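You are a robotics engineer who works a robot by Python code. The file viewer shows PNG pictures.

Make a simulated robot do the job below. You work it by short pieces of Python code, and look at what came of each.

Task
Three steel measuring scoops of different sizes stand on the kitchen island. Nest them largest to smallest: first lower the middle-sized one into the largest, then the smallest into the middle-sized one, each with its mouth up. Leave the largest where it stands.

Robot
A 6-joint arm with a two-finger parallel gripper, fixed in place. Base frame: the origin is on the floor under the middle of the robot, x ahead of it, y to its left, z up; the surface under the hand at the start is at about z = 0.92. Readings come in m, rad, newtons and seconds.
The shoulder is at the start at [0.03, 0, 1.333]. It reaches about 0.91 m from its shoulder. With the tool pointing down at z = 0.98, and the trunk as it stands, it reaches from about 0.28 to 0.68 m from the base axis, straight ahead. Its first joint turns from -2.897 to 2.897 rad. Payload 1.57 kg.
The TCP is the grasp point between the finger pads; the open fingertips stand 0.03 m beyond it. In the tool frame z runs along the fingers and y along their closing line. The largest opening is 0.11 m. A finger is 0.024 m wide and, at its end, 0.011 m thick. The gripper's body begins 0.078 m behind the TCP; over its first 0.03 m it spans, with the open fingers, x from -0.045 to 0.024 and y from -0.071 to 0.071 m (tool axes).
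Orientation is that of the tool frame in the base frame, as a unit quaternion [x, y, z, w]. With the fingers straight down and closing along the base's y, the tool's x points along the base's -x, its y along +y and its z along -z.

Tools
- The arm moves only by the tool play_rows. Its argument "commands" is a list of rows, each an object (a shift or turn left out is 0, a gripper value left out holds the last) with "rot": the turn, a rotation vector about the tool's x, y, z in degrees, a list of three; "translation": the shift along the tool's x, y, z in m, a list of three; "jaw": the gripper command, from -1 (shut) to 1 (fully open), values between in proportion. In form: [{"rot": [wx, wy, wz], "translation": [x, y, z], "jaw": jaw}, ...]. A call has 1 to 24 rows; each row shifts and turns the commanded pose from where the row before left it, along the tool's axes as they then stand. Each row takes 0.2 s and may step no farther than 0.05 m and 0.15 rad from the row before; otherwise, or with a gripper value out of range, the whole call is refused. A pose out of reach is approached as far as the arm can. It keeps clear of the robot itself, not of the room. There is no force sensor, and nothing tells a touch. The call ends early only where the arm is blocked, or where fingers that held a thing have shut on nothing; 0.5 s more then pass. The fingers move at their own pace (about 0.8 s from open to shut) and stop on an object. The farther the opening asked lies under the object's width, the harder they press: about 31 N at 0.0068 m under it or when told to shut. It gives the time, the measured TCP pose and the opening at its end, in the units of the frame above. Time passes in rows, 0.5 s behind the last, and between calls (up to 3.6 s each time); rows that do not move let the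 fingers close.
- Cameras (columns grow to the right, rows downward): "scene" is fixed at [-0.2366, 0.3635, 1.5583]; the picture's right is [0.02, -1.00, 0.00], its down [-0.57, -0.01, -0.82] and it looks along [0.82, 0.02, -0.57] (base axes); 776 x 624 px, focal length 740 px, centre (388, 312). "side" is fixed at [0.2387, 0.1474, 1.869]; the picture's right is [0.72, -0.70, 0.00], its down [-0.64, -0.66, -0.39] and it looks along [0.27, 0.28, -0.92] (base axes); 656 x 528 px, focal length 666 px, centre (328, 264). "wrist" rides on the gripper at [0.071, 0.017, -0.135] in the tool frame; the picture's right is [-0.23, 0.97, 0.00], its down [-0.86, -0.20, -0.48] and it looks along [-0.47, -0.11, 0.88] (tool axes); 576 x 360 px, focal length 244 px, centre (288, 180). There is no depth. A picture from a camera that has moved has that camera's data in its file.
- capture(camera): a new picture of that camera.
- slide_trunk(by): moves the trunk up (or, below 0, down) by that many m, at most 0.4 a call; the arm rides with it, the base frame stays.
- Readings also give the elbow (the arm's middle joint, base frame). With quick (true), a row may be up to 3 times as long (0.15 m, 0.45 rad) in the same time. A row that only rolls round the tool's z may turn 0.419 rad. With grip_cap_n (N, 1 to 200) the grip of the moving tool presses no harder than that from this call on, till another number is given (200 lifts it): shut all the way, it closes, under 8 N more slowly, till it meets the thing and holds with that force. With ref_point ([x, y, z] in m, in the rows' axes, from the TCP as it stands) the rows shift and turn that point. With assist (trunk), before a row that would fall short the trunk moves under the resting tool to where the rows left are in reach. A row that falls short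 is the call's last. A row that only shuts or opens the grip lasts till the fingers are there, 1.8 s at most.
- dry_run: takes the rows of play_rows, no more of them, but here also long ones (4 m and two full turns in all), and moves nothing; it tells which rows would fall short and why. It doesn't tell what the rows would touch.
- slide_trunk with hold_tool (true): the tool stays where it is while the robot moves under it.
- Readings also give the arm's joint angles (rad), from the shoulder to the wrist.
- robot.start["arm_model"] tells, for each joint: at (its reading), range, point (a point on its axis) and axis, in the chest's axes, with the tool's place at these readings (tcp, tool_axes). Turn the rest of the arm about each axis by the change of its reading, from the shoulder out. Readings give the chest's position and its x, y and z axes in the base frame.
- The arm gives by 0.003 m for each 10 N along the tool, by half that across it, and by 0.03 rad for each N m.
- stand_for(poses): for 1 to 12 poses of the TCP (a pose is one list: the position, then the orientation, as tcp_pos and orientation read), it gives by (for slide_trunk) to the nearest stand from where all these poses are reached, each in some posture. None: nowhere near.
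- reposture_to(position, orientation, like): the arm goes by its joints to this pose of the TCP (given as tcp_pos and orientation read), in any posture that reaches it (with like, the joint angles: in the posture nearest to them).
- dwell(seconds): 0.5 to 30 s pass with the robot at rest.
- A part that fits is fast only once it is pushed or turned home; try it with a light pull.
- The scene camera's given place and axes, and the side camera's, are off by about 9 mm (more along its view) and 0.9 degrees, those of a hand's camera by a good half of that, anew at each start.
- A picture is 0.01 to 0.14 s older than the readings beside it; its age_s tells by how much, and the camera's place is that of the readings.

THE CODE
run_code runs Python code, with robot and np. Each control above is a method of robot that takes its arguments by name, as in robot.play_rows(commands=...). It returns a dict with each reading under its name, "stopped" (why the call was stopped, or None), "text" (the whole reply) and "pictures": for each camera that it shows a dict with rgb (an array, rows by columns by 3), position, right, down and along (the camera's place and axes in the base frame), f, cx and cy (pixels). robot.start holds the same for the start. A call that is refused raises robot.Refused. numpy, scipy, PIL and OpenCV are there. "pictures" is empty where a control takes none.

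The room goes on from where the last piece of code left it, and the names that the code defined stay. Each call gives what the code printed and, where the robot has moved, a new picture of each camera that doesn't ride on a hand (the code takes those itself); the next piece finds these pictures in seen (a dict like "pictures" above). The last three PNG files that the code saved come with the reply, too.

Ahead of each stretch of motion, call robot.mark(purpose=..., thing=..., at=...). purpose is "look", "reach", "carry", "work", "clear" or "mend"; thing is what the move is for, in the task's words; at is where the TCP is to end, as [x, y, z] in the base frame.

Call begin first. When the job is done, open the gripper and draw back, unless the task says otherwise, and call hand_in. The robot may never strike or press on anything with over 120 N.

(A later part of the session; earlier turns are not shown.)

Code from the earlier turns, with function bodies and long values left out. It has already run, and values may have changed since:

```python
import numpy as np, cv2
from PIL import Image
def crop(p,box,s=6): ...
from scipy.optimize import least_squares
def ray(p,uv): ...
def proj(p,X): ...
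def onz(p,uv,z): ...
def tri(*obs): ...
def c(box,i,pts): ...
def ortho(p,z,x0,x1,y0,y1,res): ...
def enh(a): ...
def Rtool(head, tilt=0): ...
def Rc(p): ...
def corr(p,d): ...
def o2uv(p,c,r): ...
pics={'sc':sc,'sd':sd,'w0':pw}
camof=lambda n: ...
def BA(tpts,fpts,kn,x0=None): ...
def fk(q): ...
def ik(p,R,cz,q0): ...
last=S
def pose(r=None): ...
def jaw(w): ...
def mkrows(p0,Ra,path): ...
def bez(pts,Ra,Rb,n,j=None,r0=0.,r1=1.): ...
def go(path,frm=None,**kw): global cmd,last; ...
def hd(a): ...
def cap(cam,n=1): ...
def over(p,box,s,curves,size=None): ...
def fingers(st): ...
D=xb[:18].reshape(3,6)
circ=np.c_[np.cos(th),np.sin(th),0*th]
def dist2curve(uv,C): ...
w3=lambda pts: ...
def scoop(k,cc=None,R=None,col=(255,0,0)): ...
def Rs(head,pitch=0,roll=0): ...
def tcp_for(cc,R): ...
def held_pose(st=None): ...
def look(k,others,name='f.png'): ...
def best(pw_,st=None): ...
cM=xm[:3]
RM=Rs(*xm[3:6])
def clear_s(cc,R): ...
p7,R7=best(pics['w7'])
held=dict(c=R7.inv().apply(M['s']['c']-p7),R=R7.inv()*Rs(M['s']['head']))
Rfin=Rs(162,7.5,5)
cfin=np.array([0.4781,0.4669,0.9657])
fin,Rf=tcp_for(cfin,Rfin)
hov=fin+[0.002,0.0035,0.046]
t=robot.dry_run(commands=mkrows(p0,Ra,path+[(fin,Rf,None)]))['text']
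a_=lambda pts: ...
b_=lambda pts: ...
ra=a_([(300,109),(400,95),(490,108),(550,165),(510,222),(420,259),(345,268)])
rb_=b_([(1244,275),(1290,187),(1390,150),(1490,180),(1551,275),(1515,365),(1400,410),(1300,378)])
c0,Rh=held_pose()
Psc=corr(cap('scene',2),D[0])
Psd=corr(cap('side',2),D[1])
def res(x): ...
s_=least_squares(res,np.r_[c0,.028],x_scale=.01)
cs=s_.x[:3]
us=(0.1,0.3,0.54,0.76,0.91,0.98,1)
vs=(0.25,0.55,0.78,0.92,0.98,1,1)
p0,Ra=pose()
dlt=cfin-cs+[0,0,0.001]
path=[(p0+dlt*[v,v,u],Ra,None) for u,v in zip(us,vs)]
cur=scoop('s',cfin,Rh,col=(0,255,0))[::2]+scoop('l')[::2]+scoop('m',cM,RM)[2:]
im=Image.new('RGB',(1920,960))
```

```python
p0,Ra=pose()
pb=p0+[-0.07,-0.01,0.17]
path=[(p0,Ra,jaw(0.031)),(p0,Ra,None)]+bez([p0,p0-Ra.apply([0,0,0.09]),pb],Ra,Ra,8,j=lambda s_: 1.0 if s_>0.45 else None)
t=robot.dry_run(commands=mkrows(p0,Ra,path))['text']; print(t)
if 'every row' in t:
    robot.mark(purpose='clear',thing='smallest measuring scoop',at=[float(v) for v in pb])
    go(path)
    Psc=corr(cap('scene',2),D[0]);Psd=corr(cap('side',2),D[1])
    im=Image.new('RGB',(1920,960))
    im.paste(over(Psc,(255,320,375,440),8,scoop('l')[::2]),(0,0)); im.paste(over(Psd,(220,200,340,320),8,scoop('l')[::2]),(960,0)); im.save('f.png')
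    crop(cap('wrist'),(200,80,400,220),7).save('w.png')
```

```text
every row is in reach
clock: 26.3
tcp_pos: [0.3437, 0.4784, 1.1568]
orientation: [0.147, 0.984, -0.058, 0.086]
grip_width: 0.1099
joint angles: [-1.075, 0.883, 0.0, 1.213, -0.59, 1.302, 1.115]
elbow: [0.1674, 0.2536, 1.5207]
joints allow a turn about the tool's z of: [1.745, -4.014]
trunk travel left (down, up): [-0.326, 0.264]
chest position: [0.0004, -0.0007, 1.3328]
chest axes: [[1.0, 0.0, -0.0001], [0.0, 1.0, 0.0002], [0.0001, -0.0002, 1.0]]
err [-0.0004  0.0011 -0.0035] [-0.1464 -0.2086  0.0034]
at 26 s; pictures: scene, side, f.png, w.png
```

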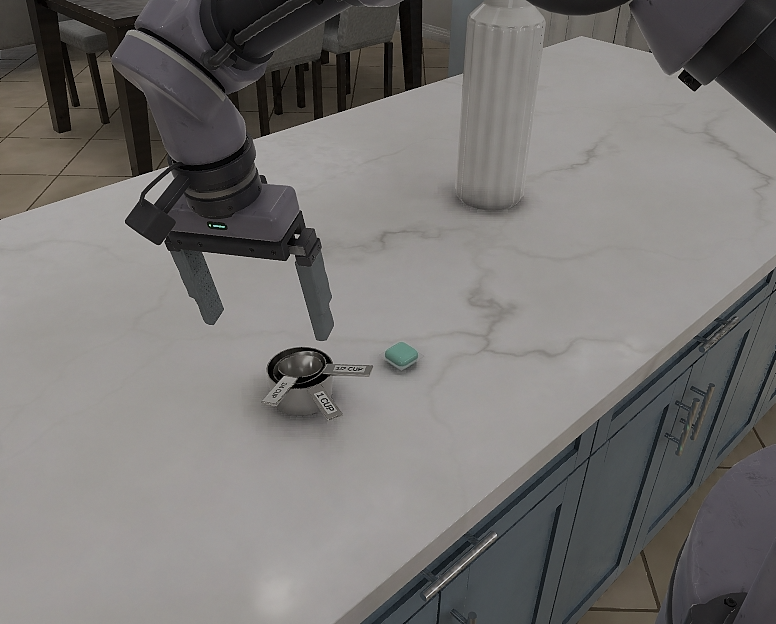

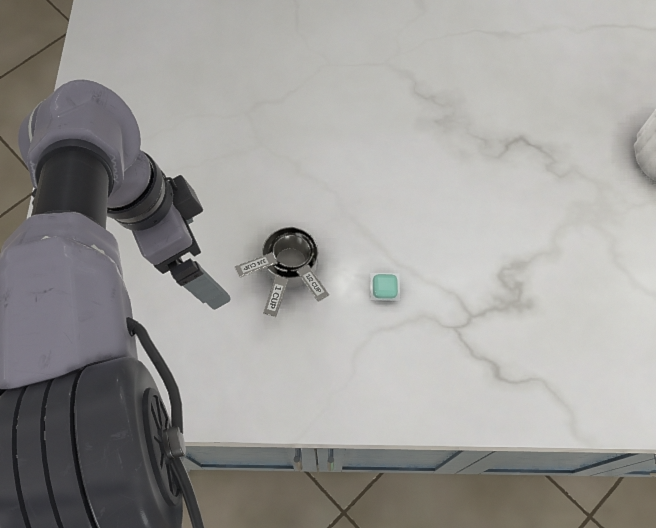

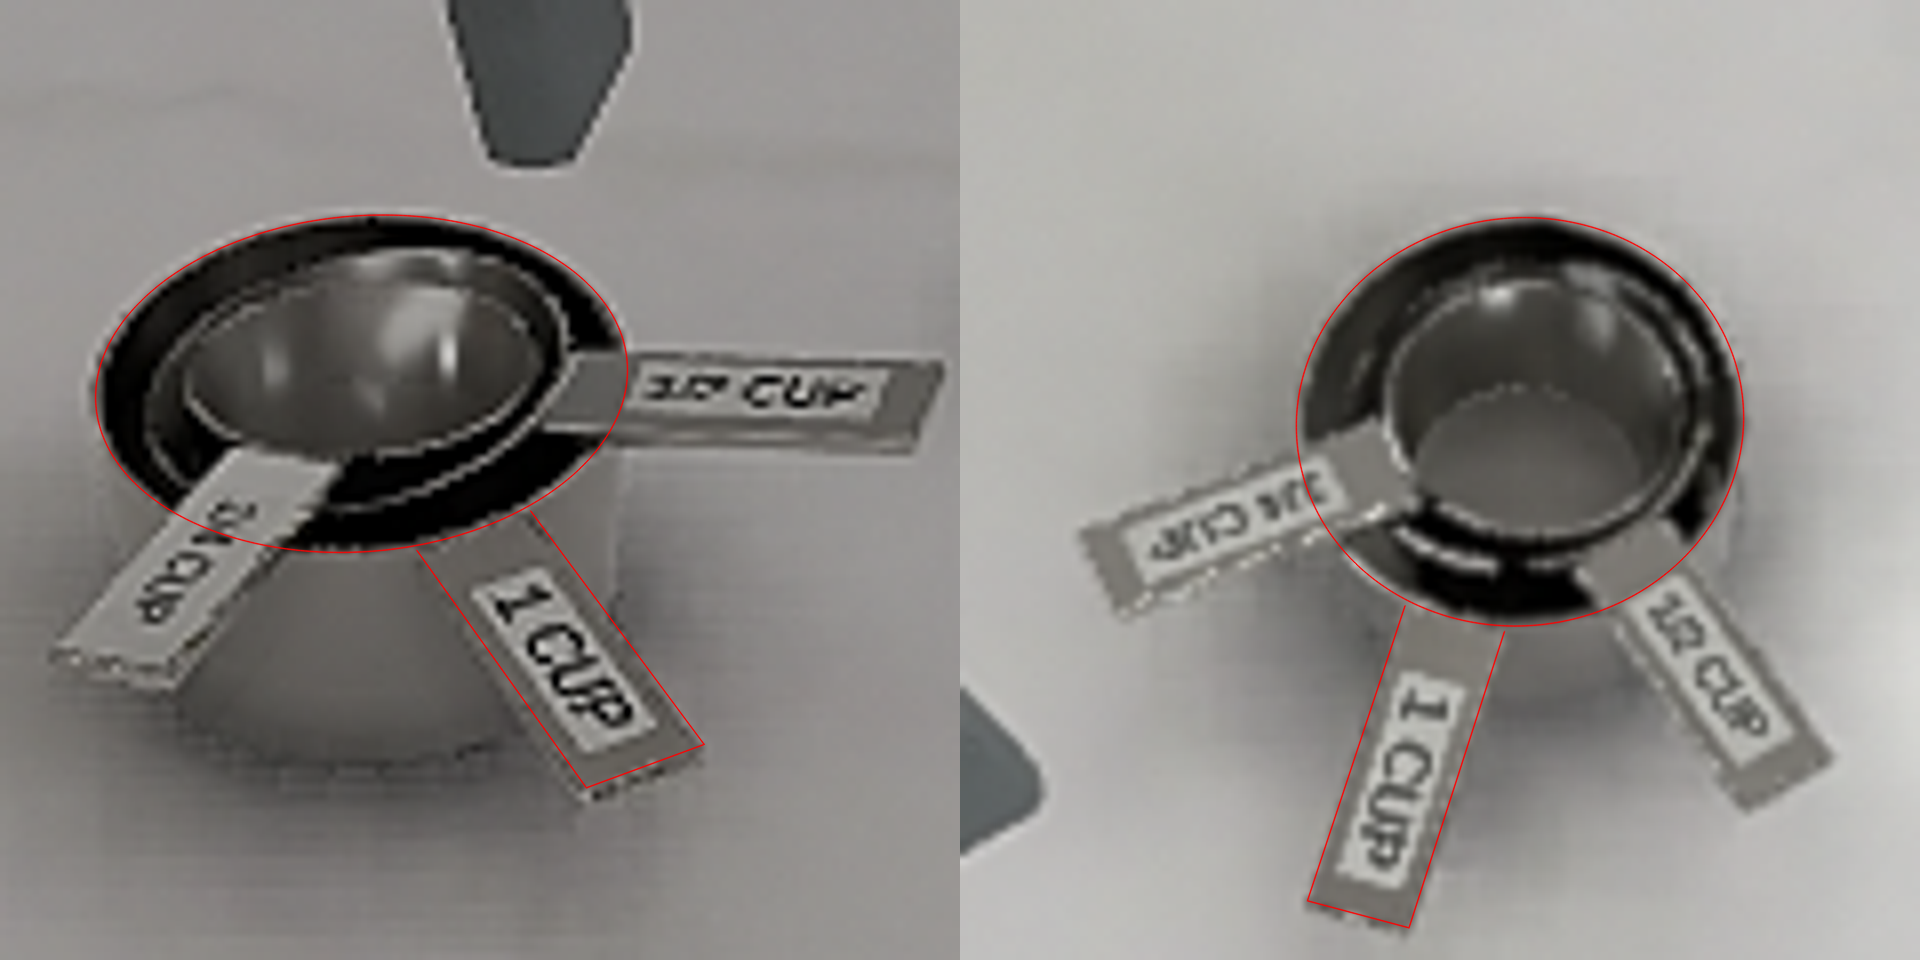

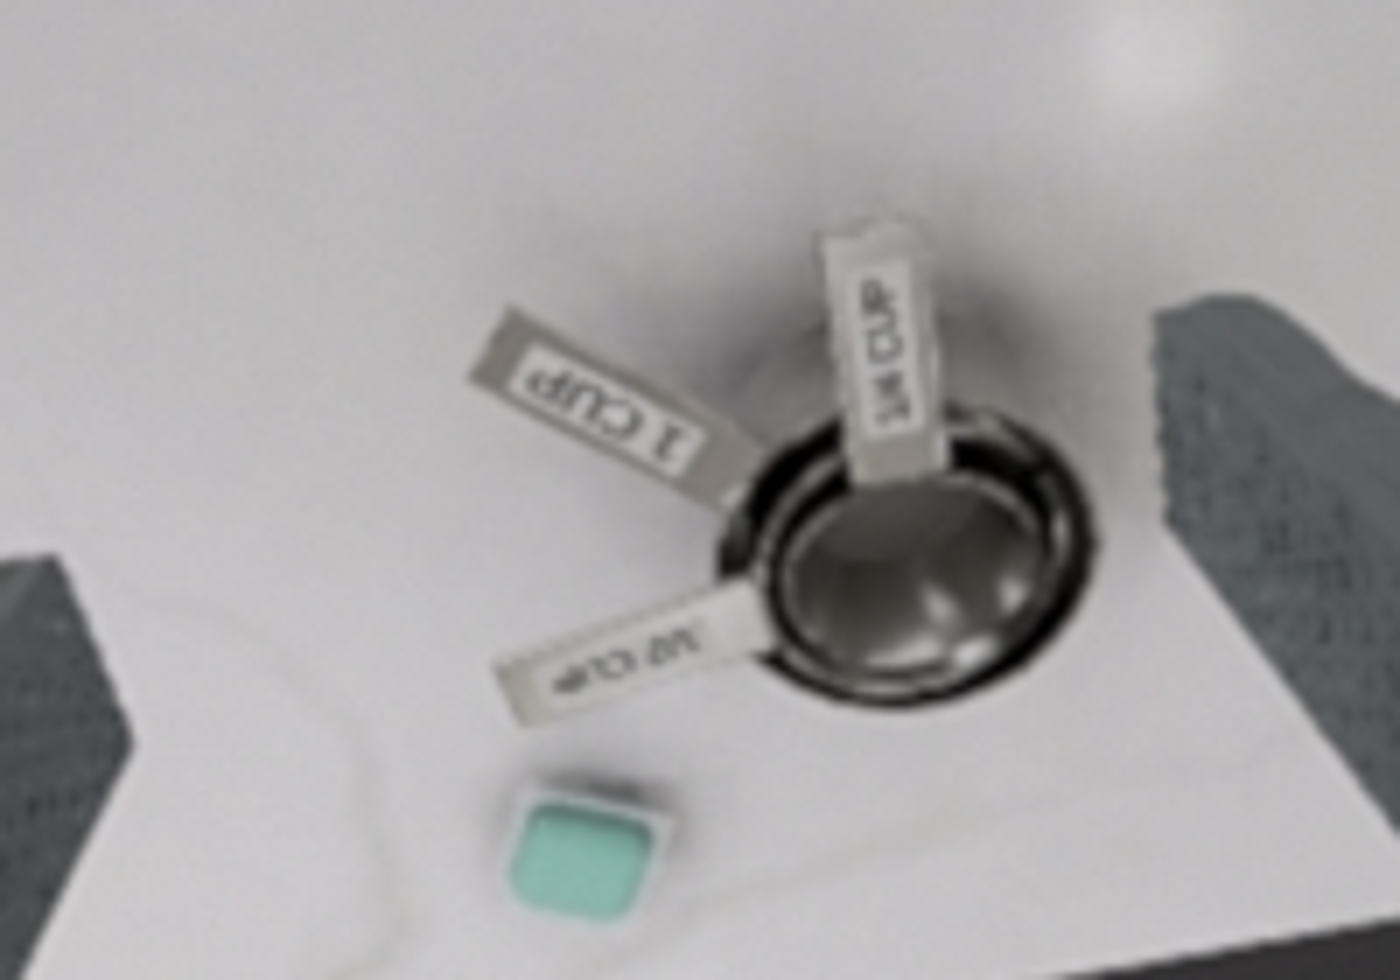

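Request:
hand_in()

```text
Handed in.
```

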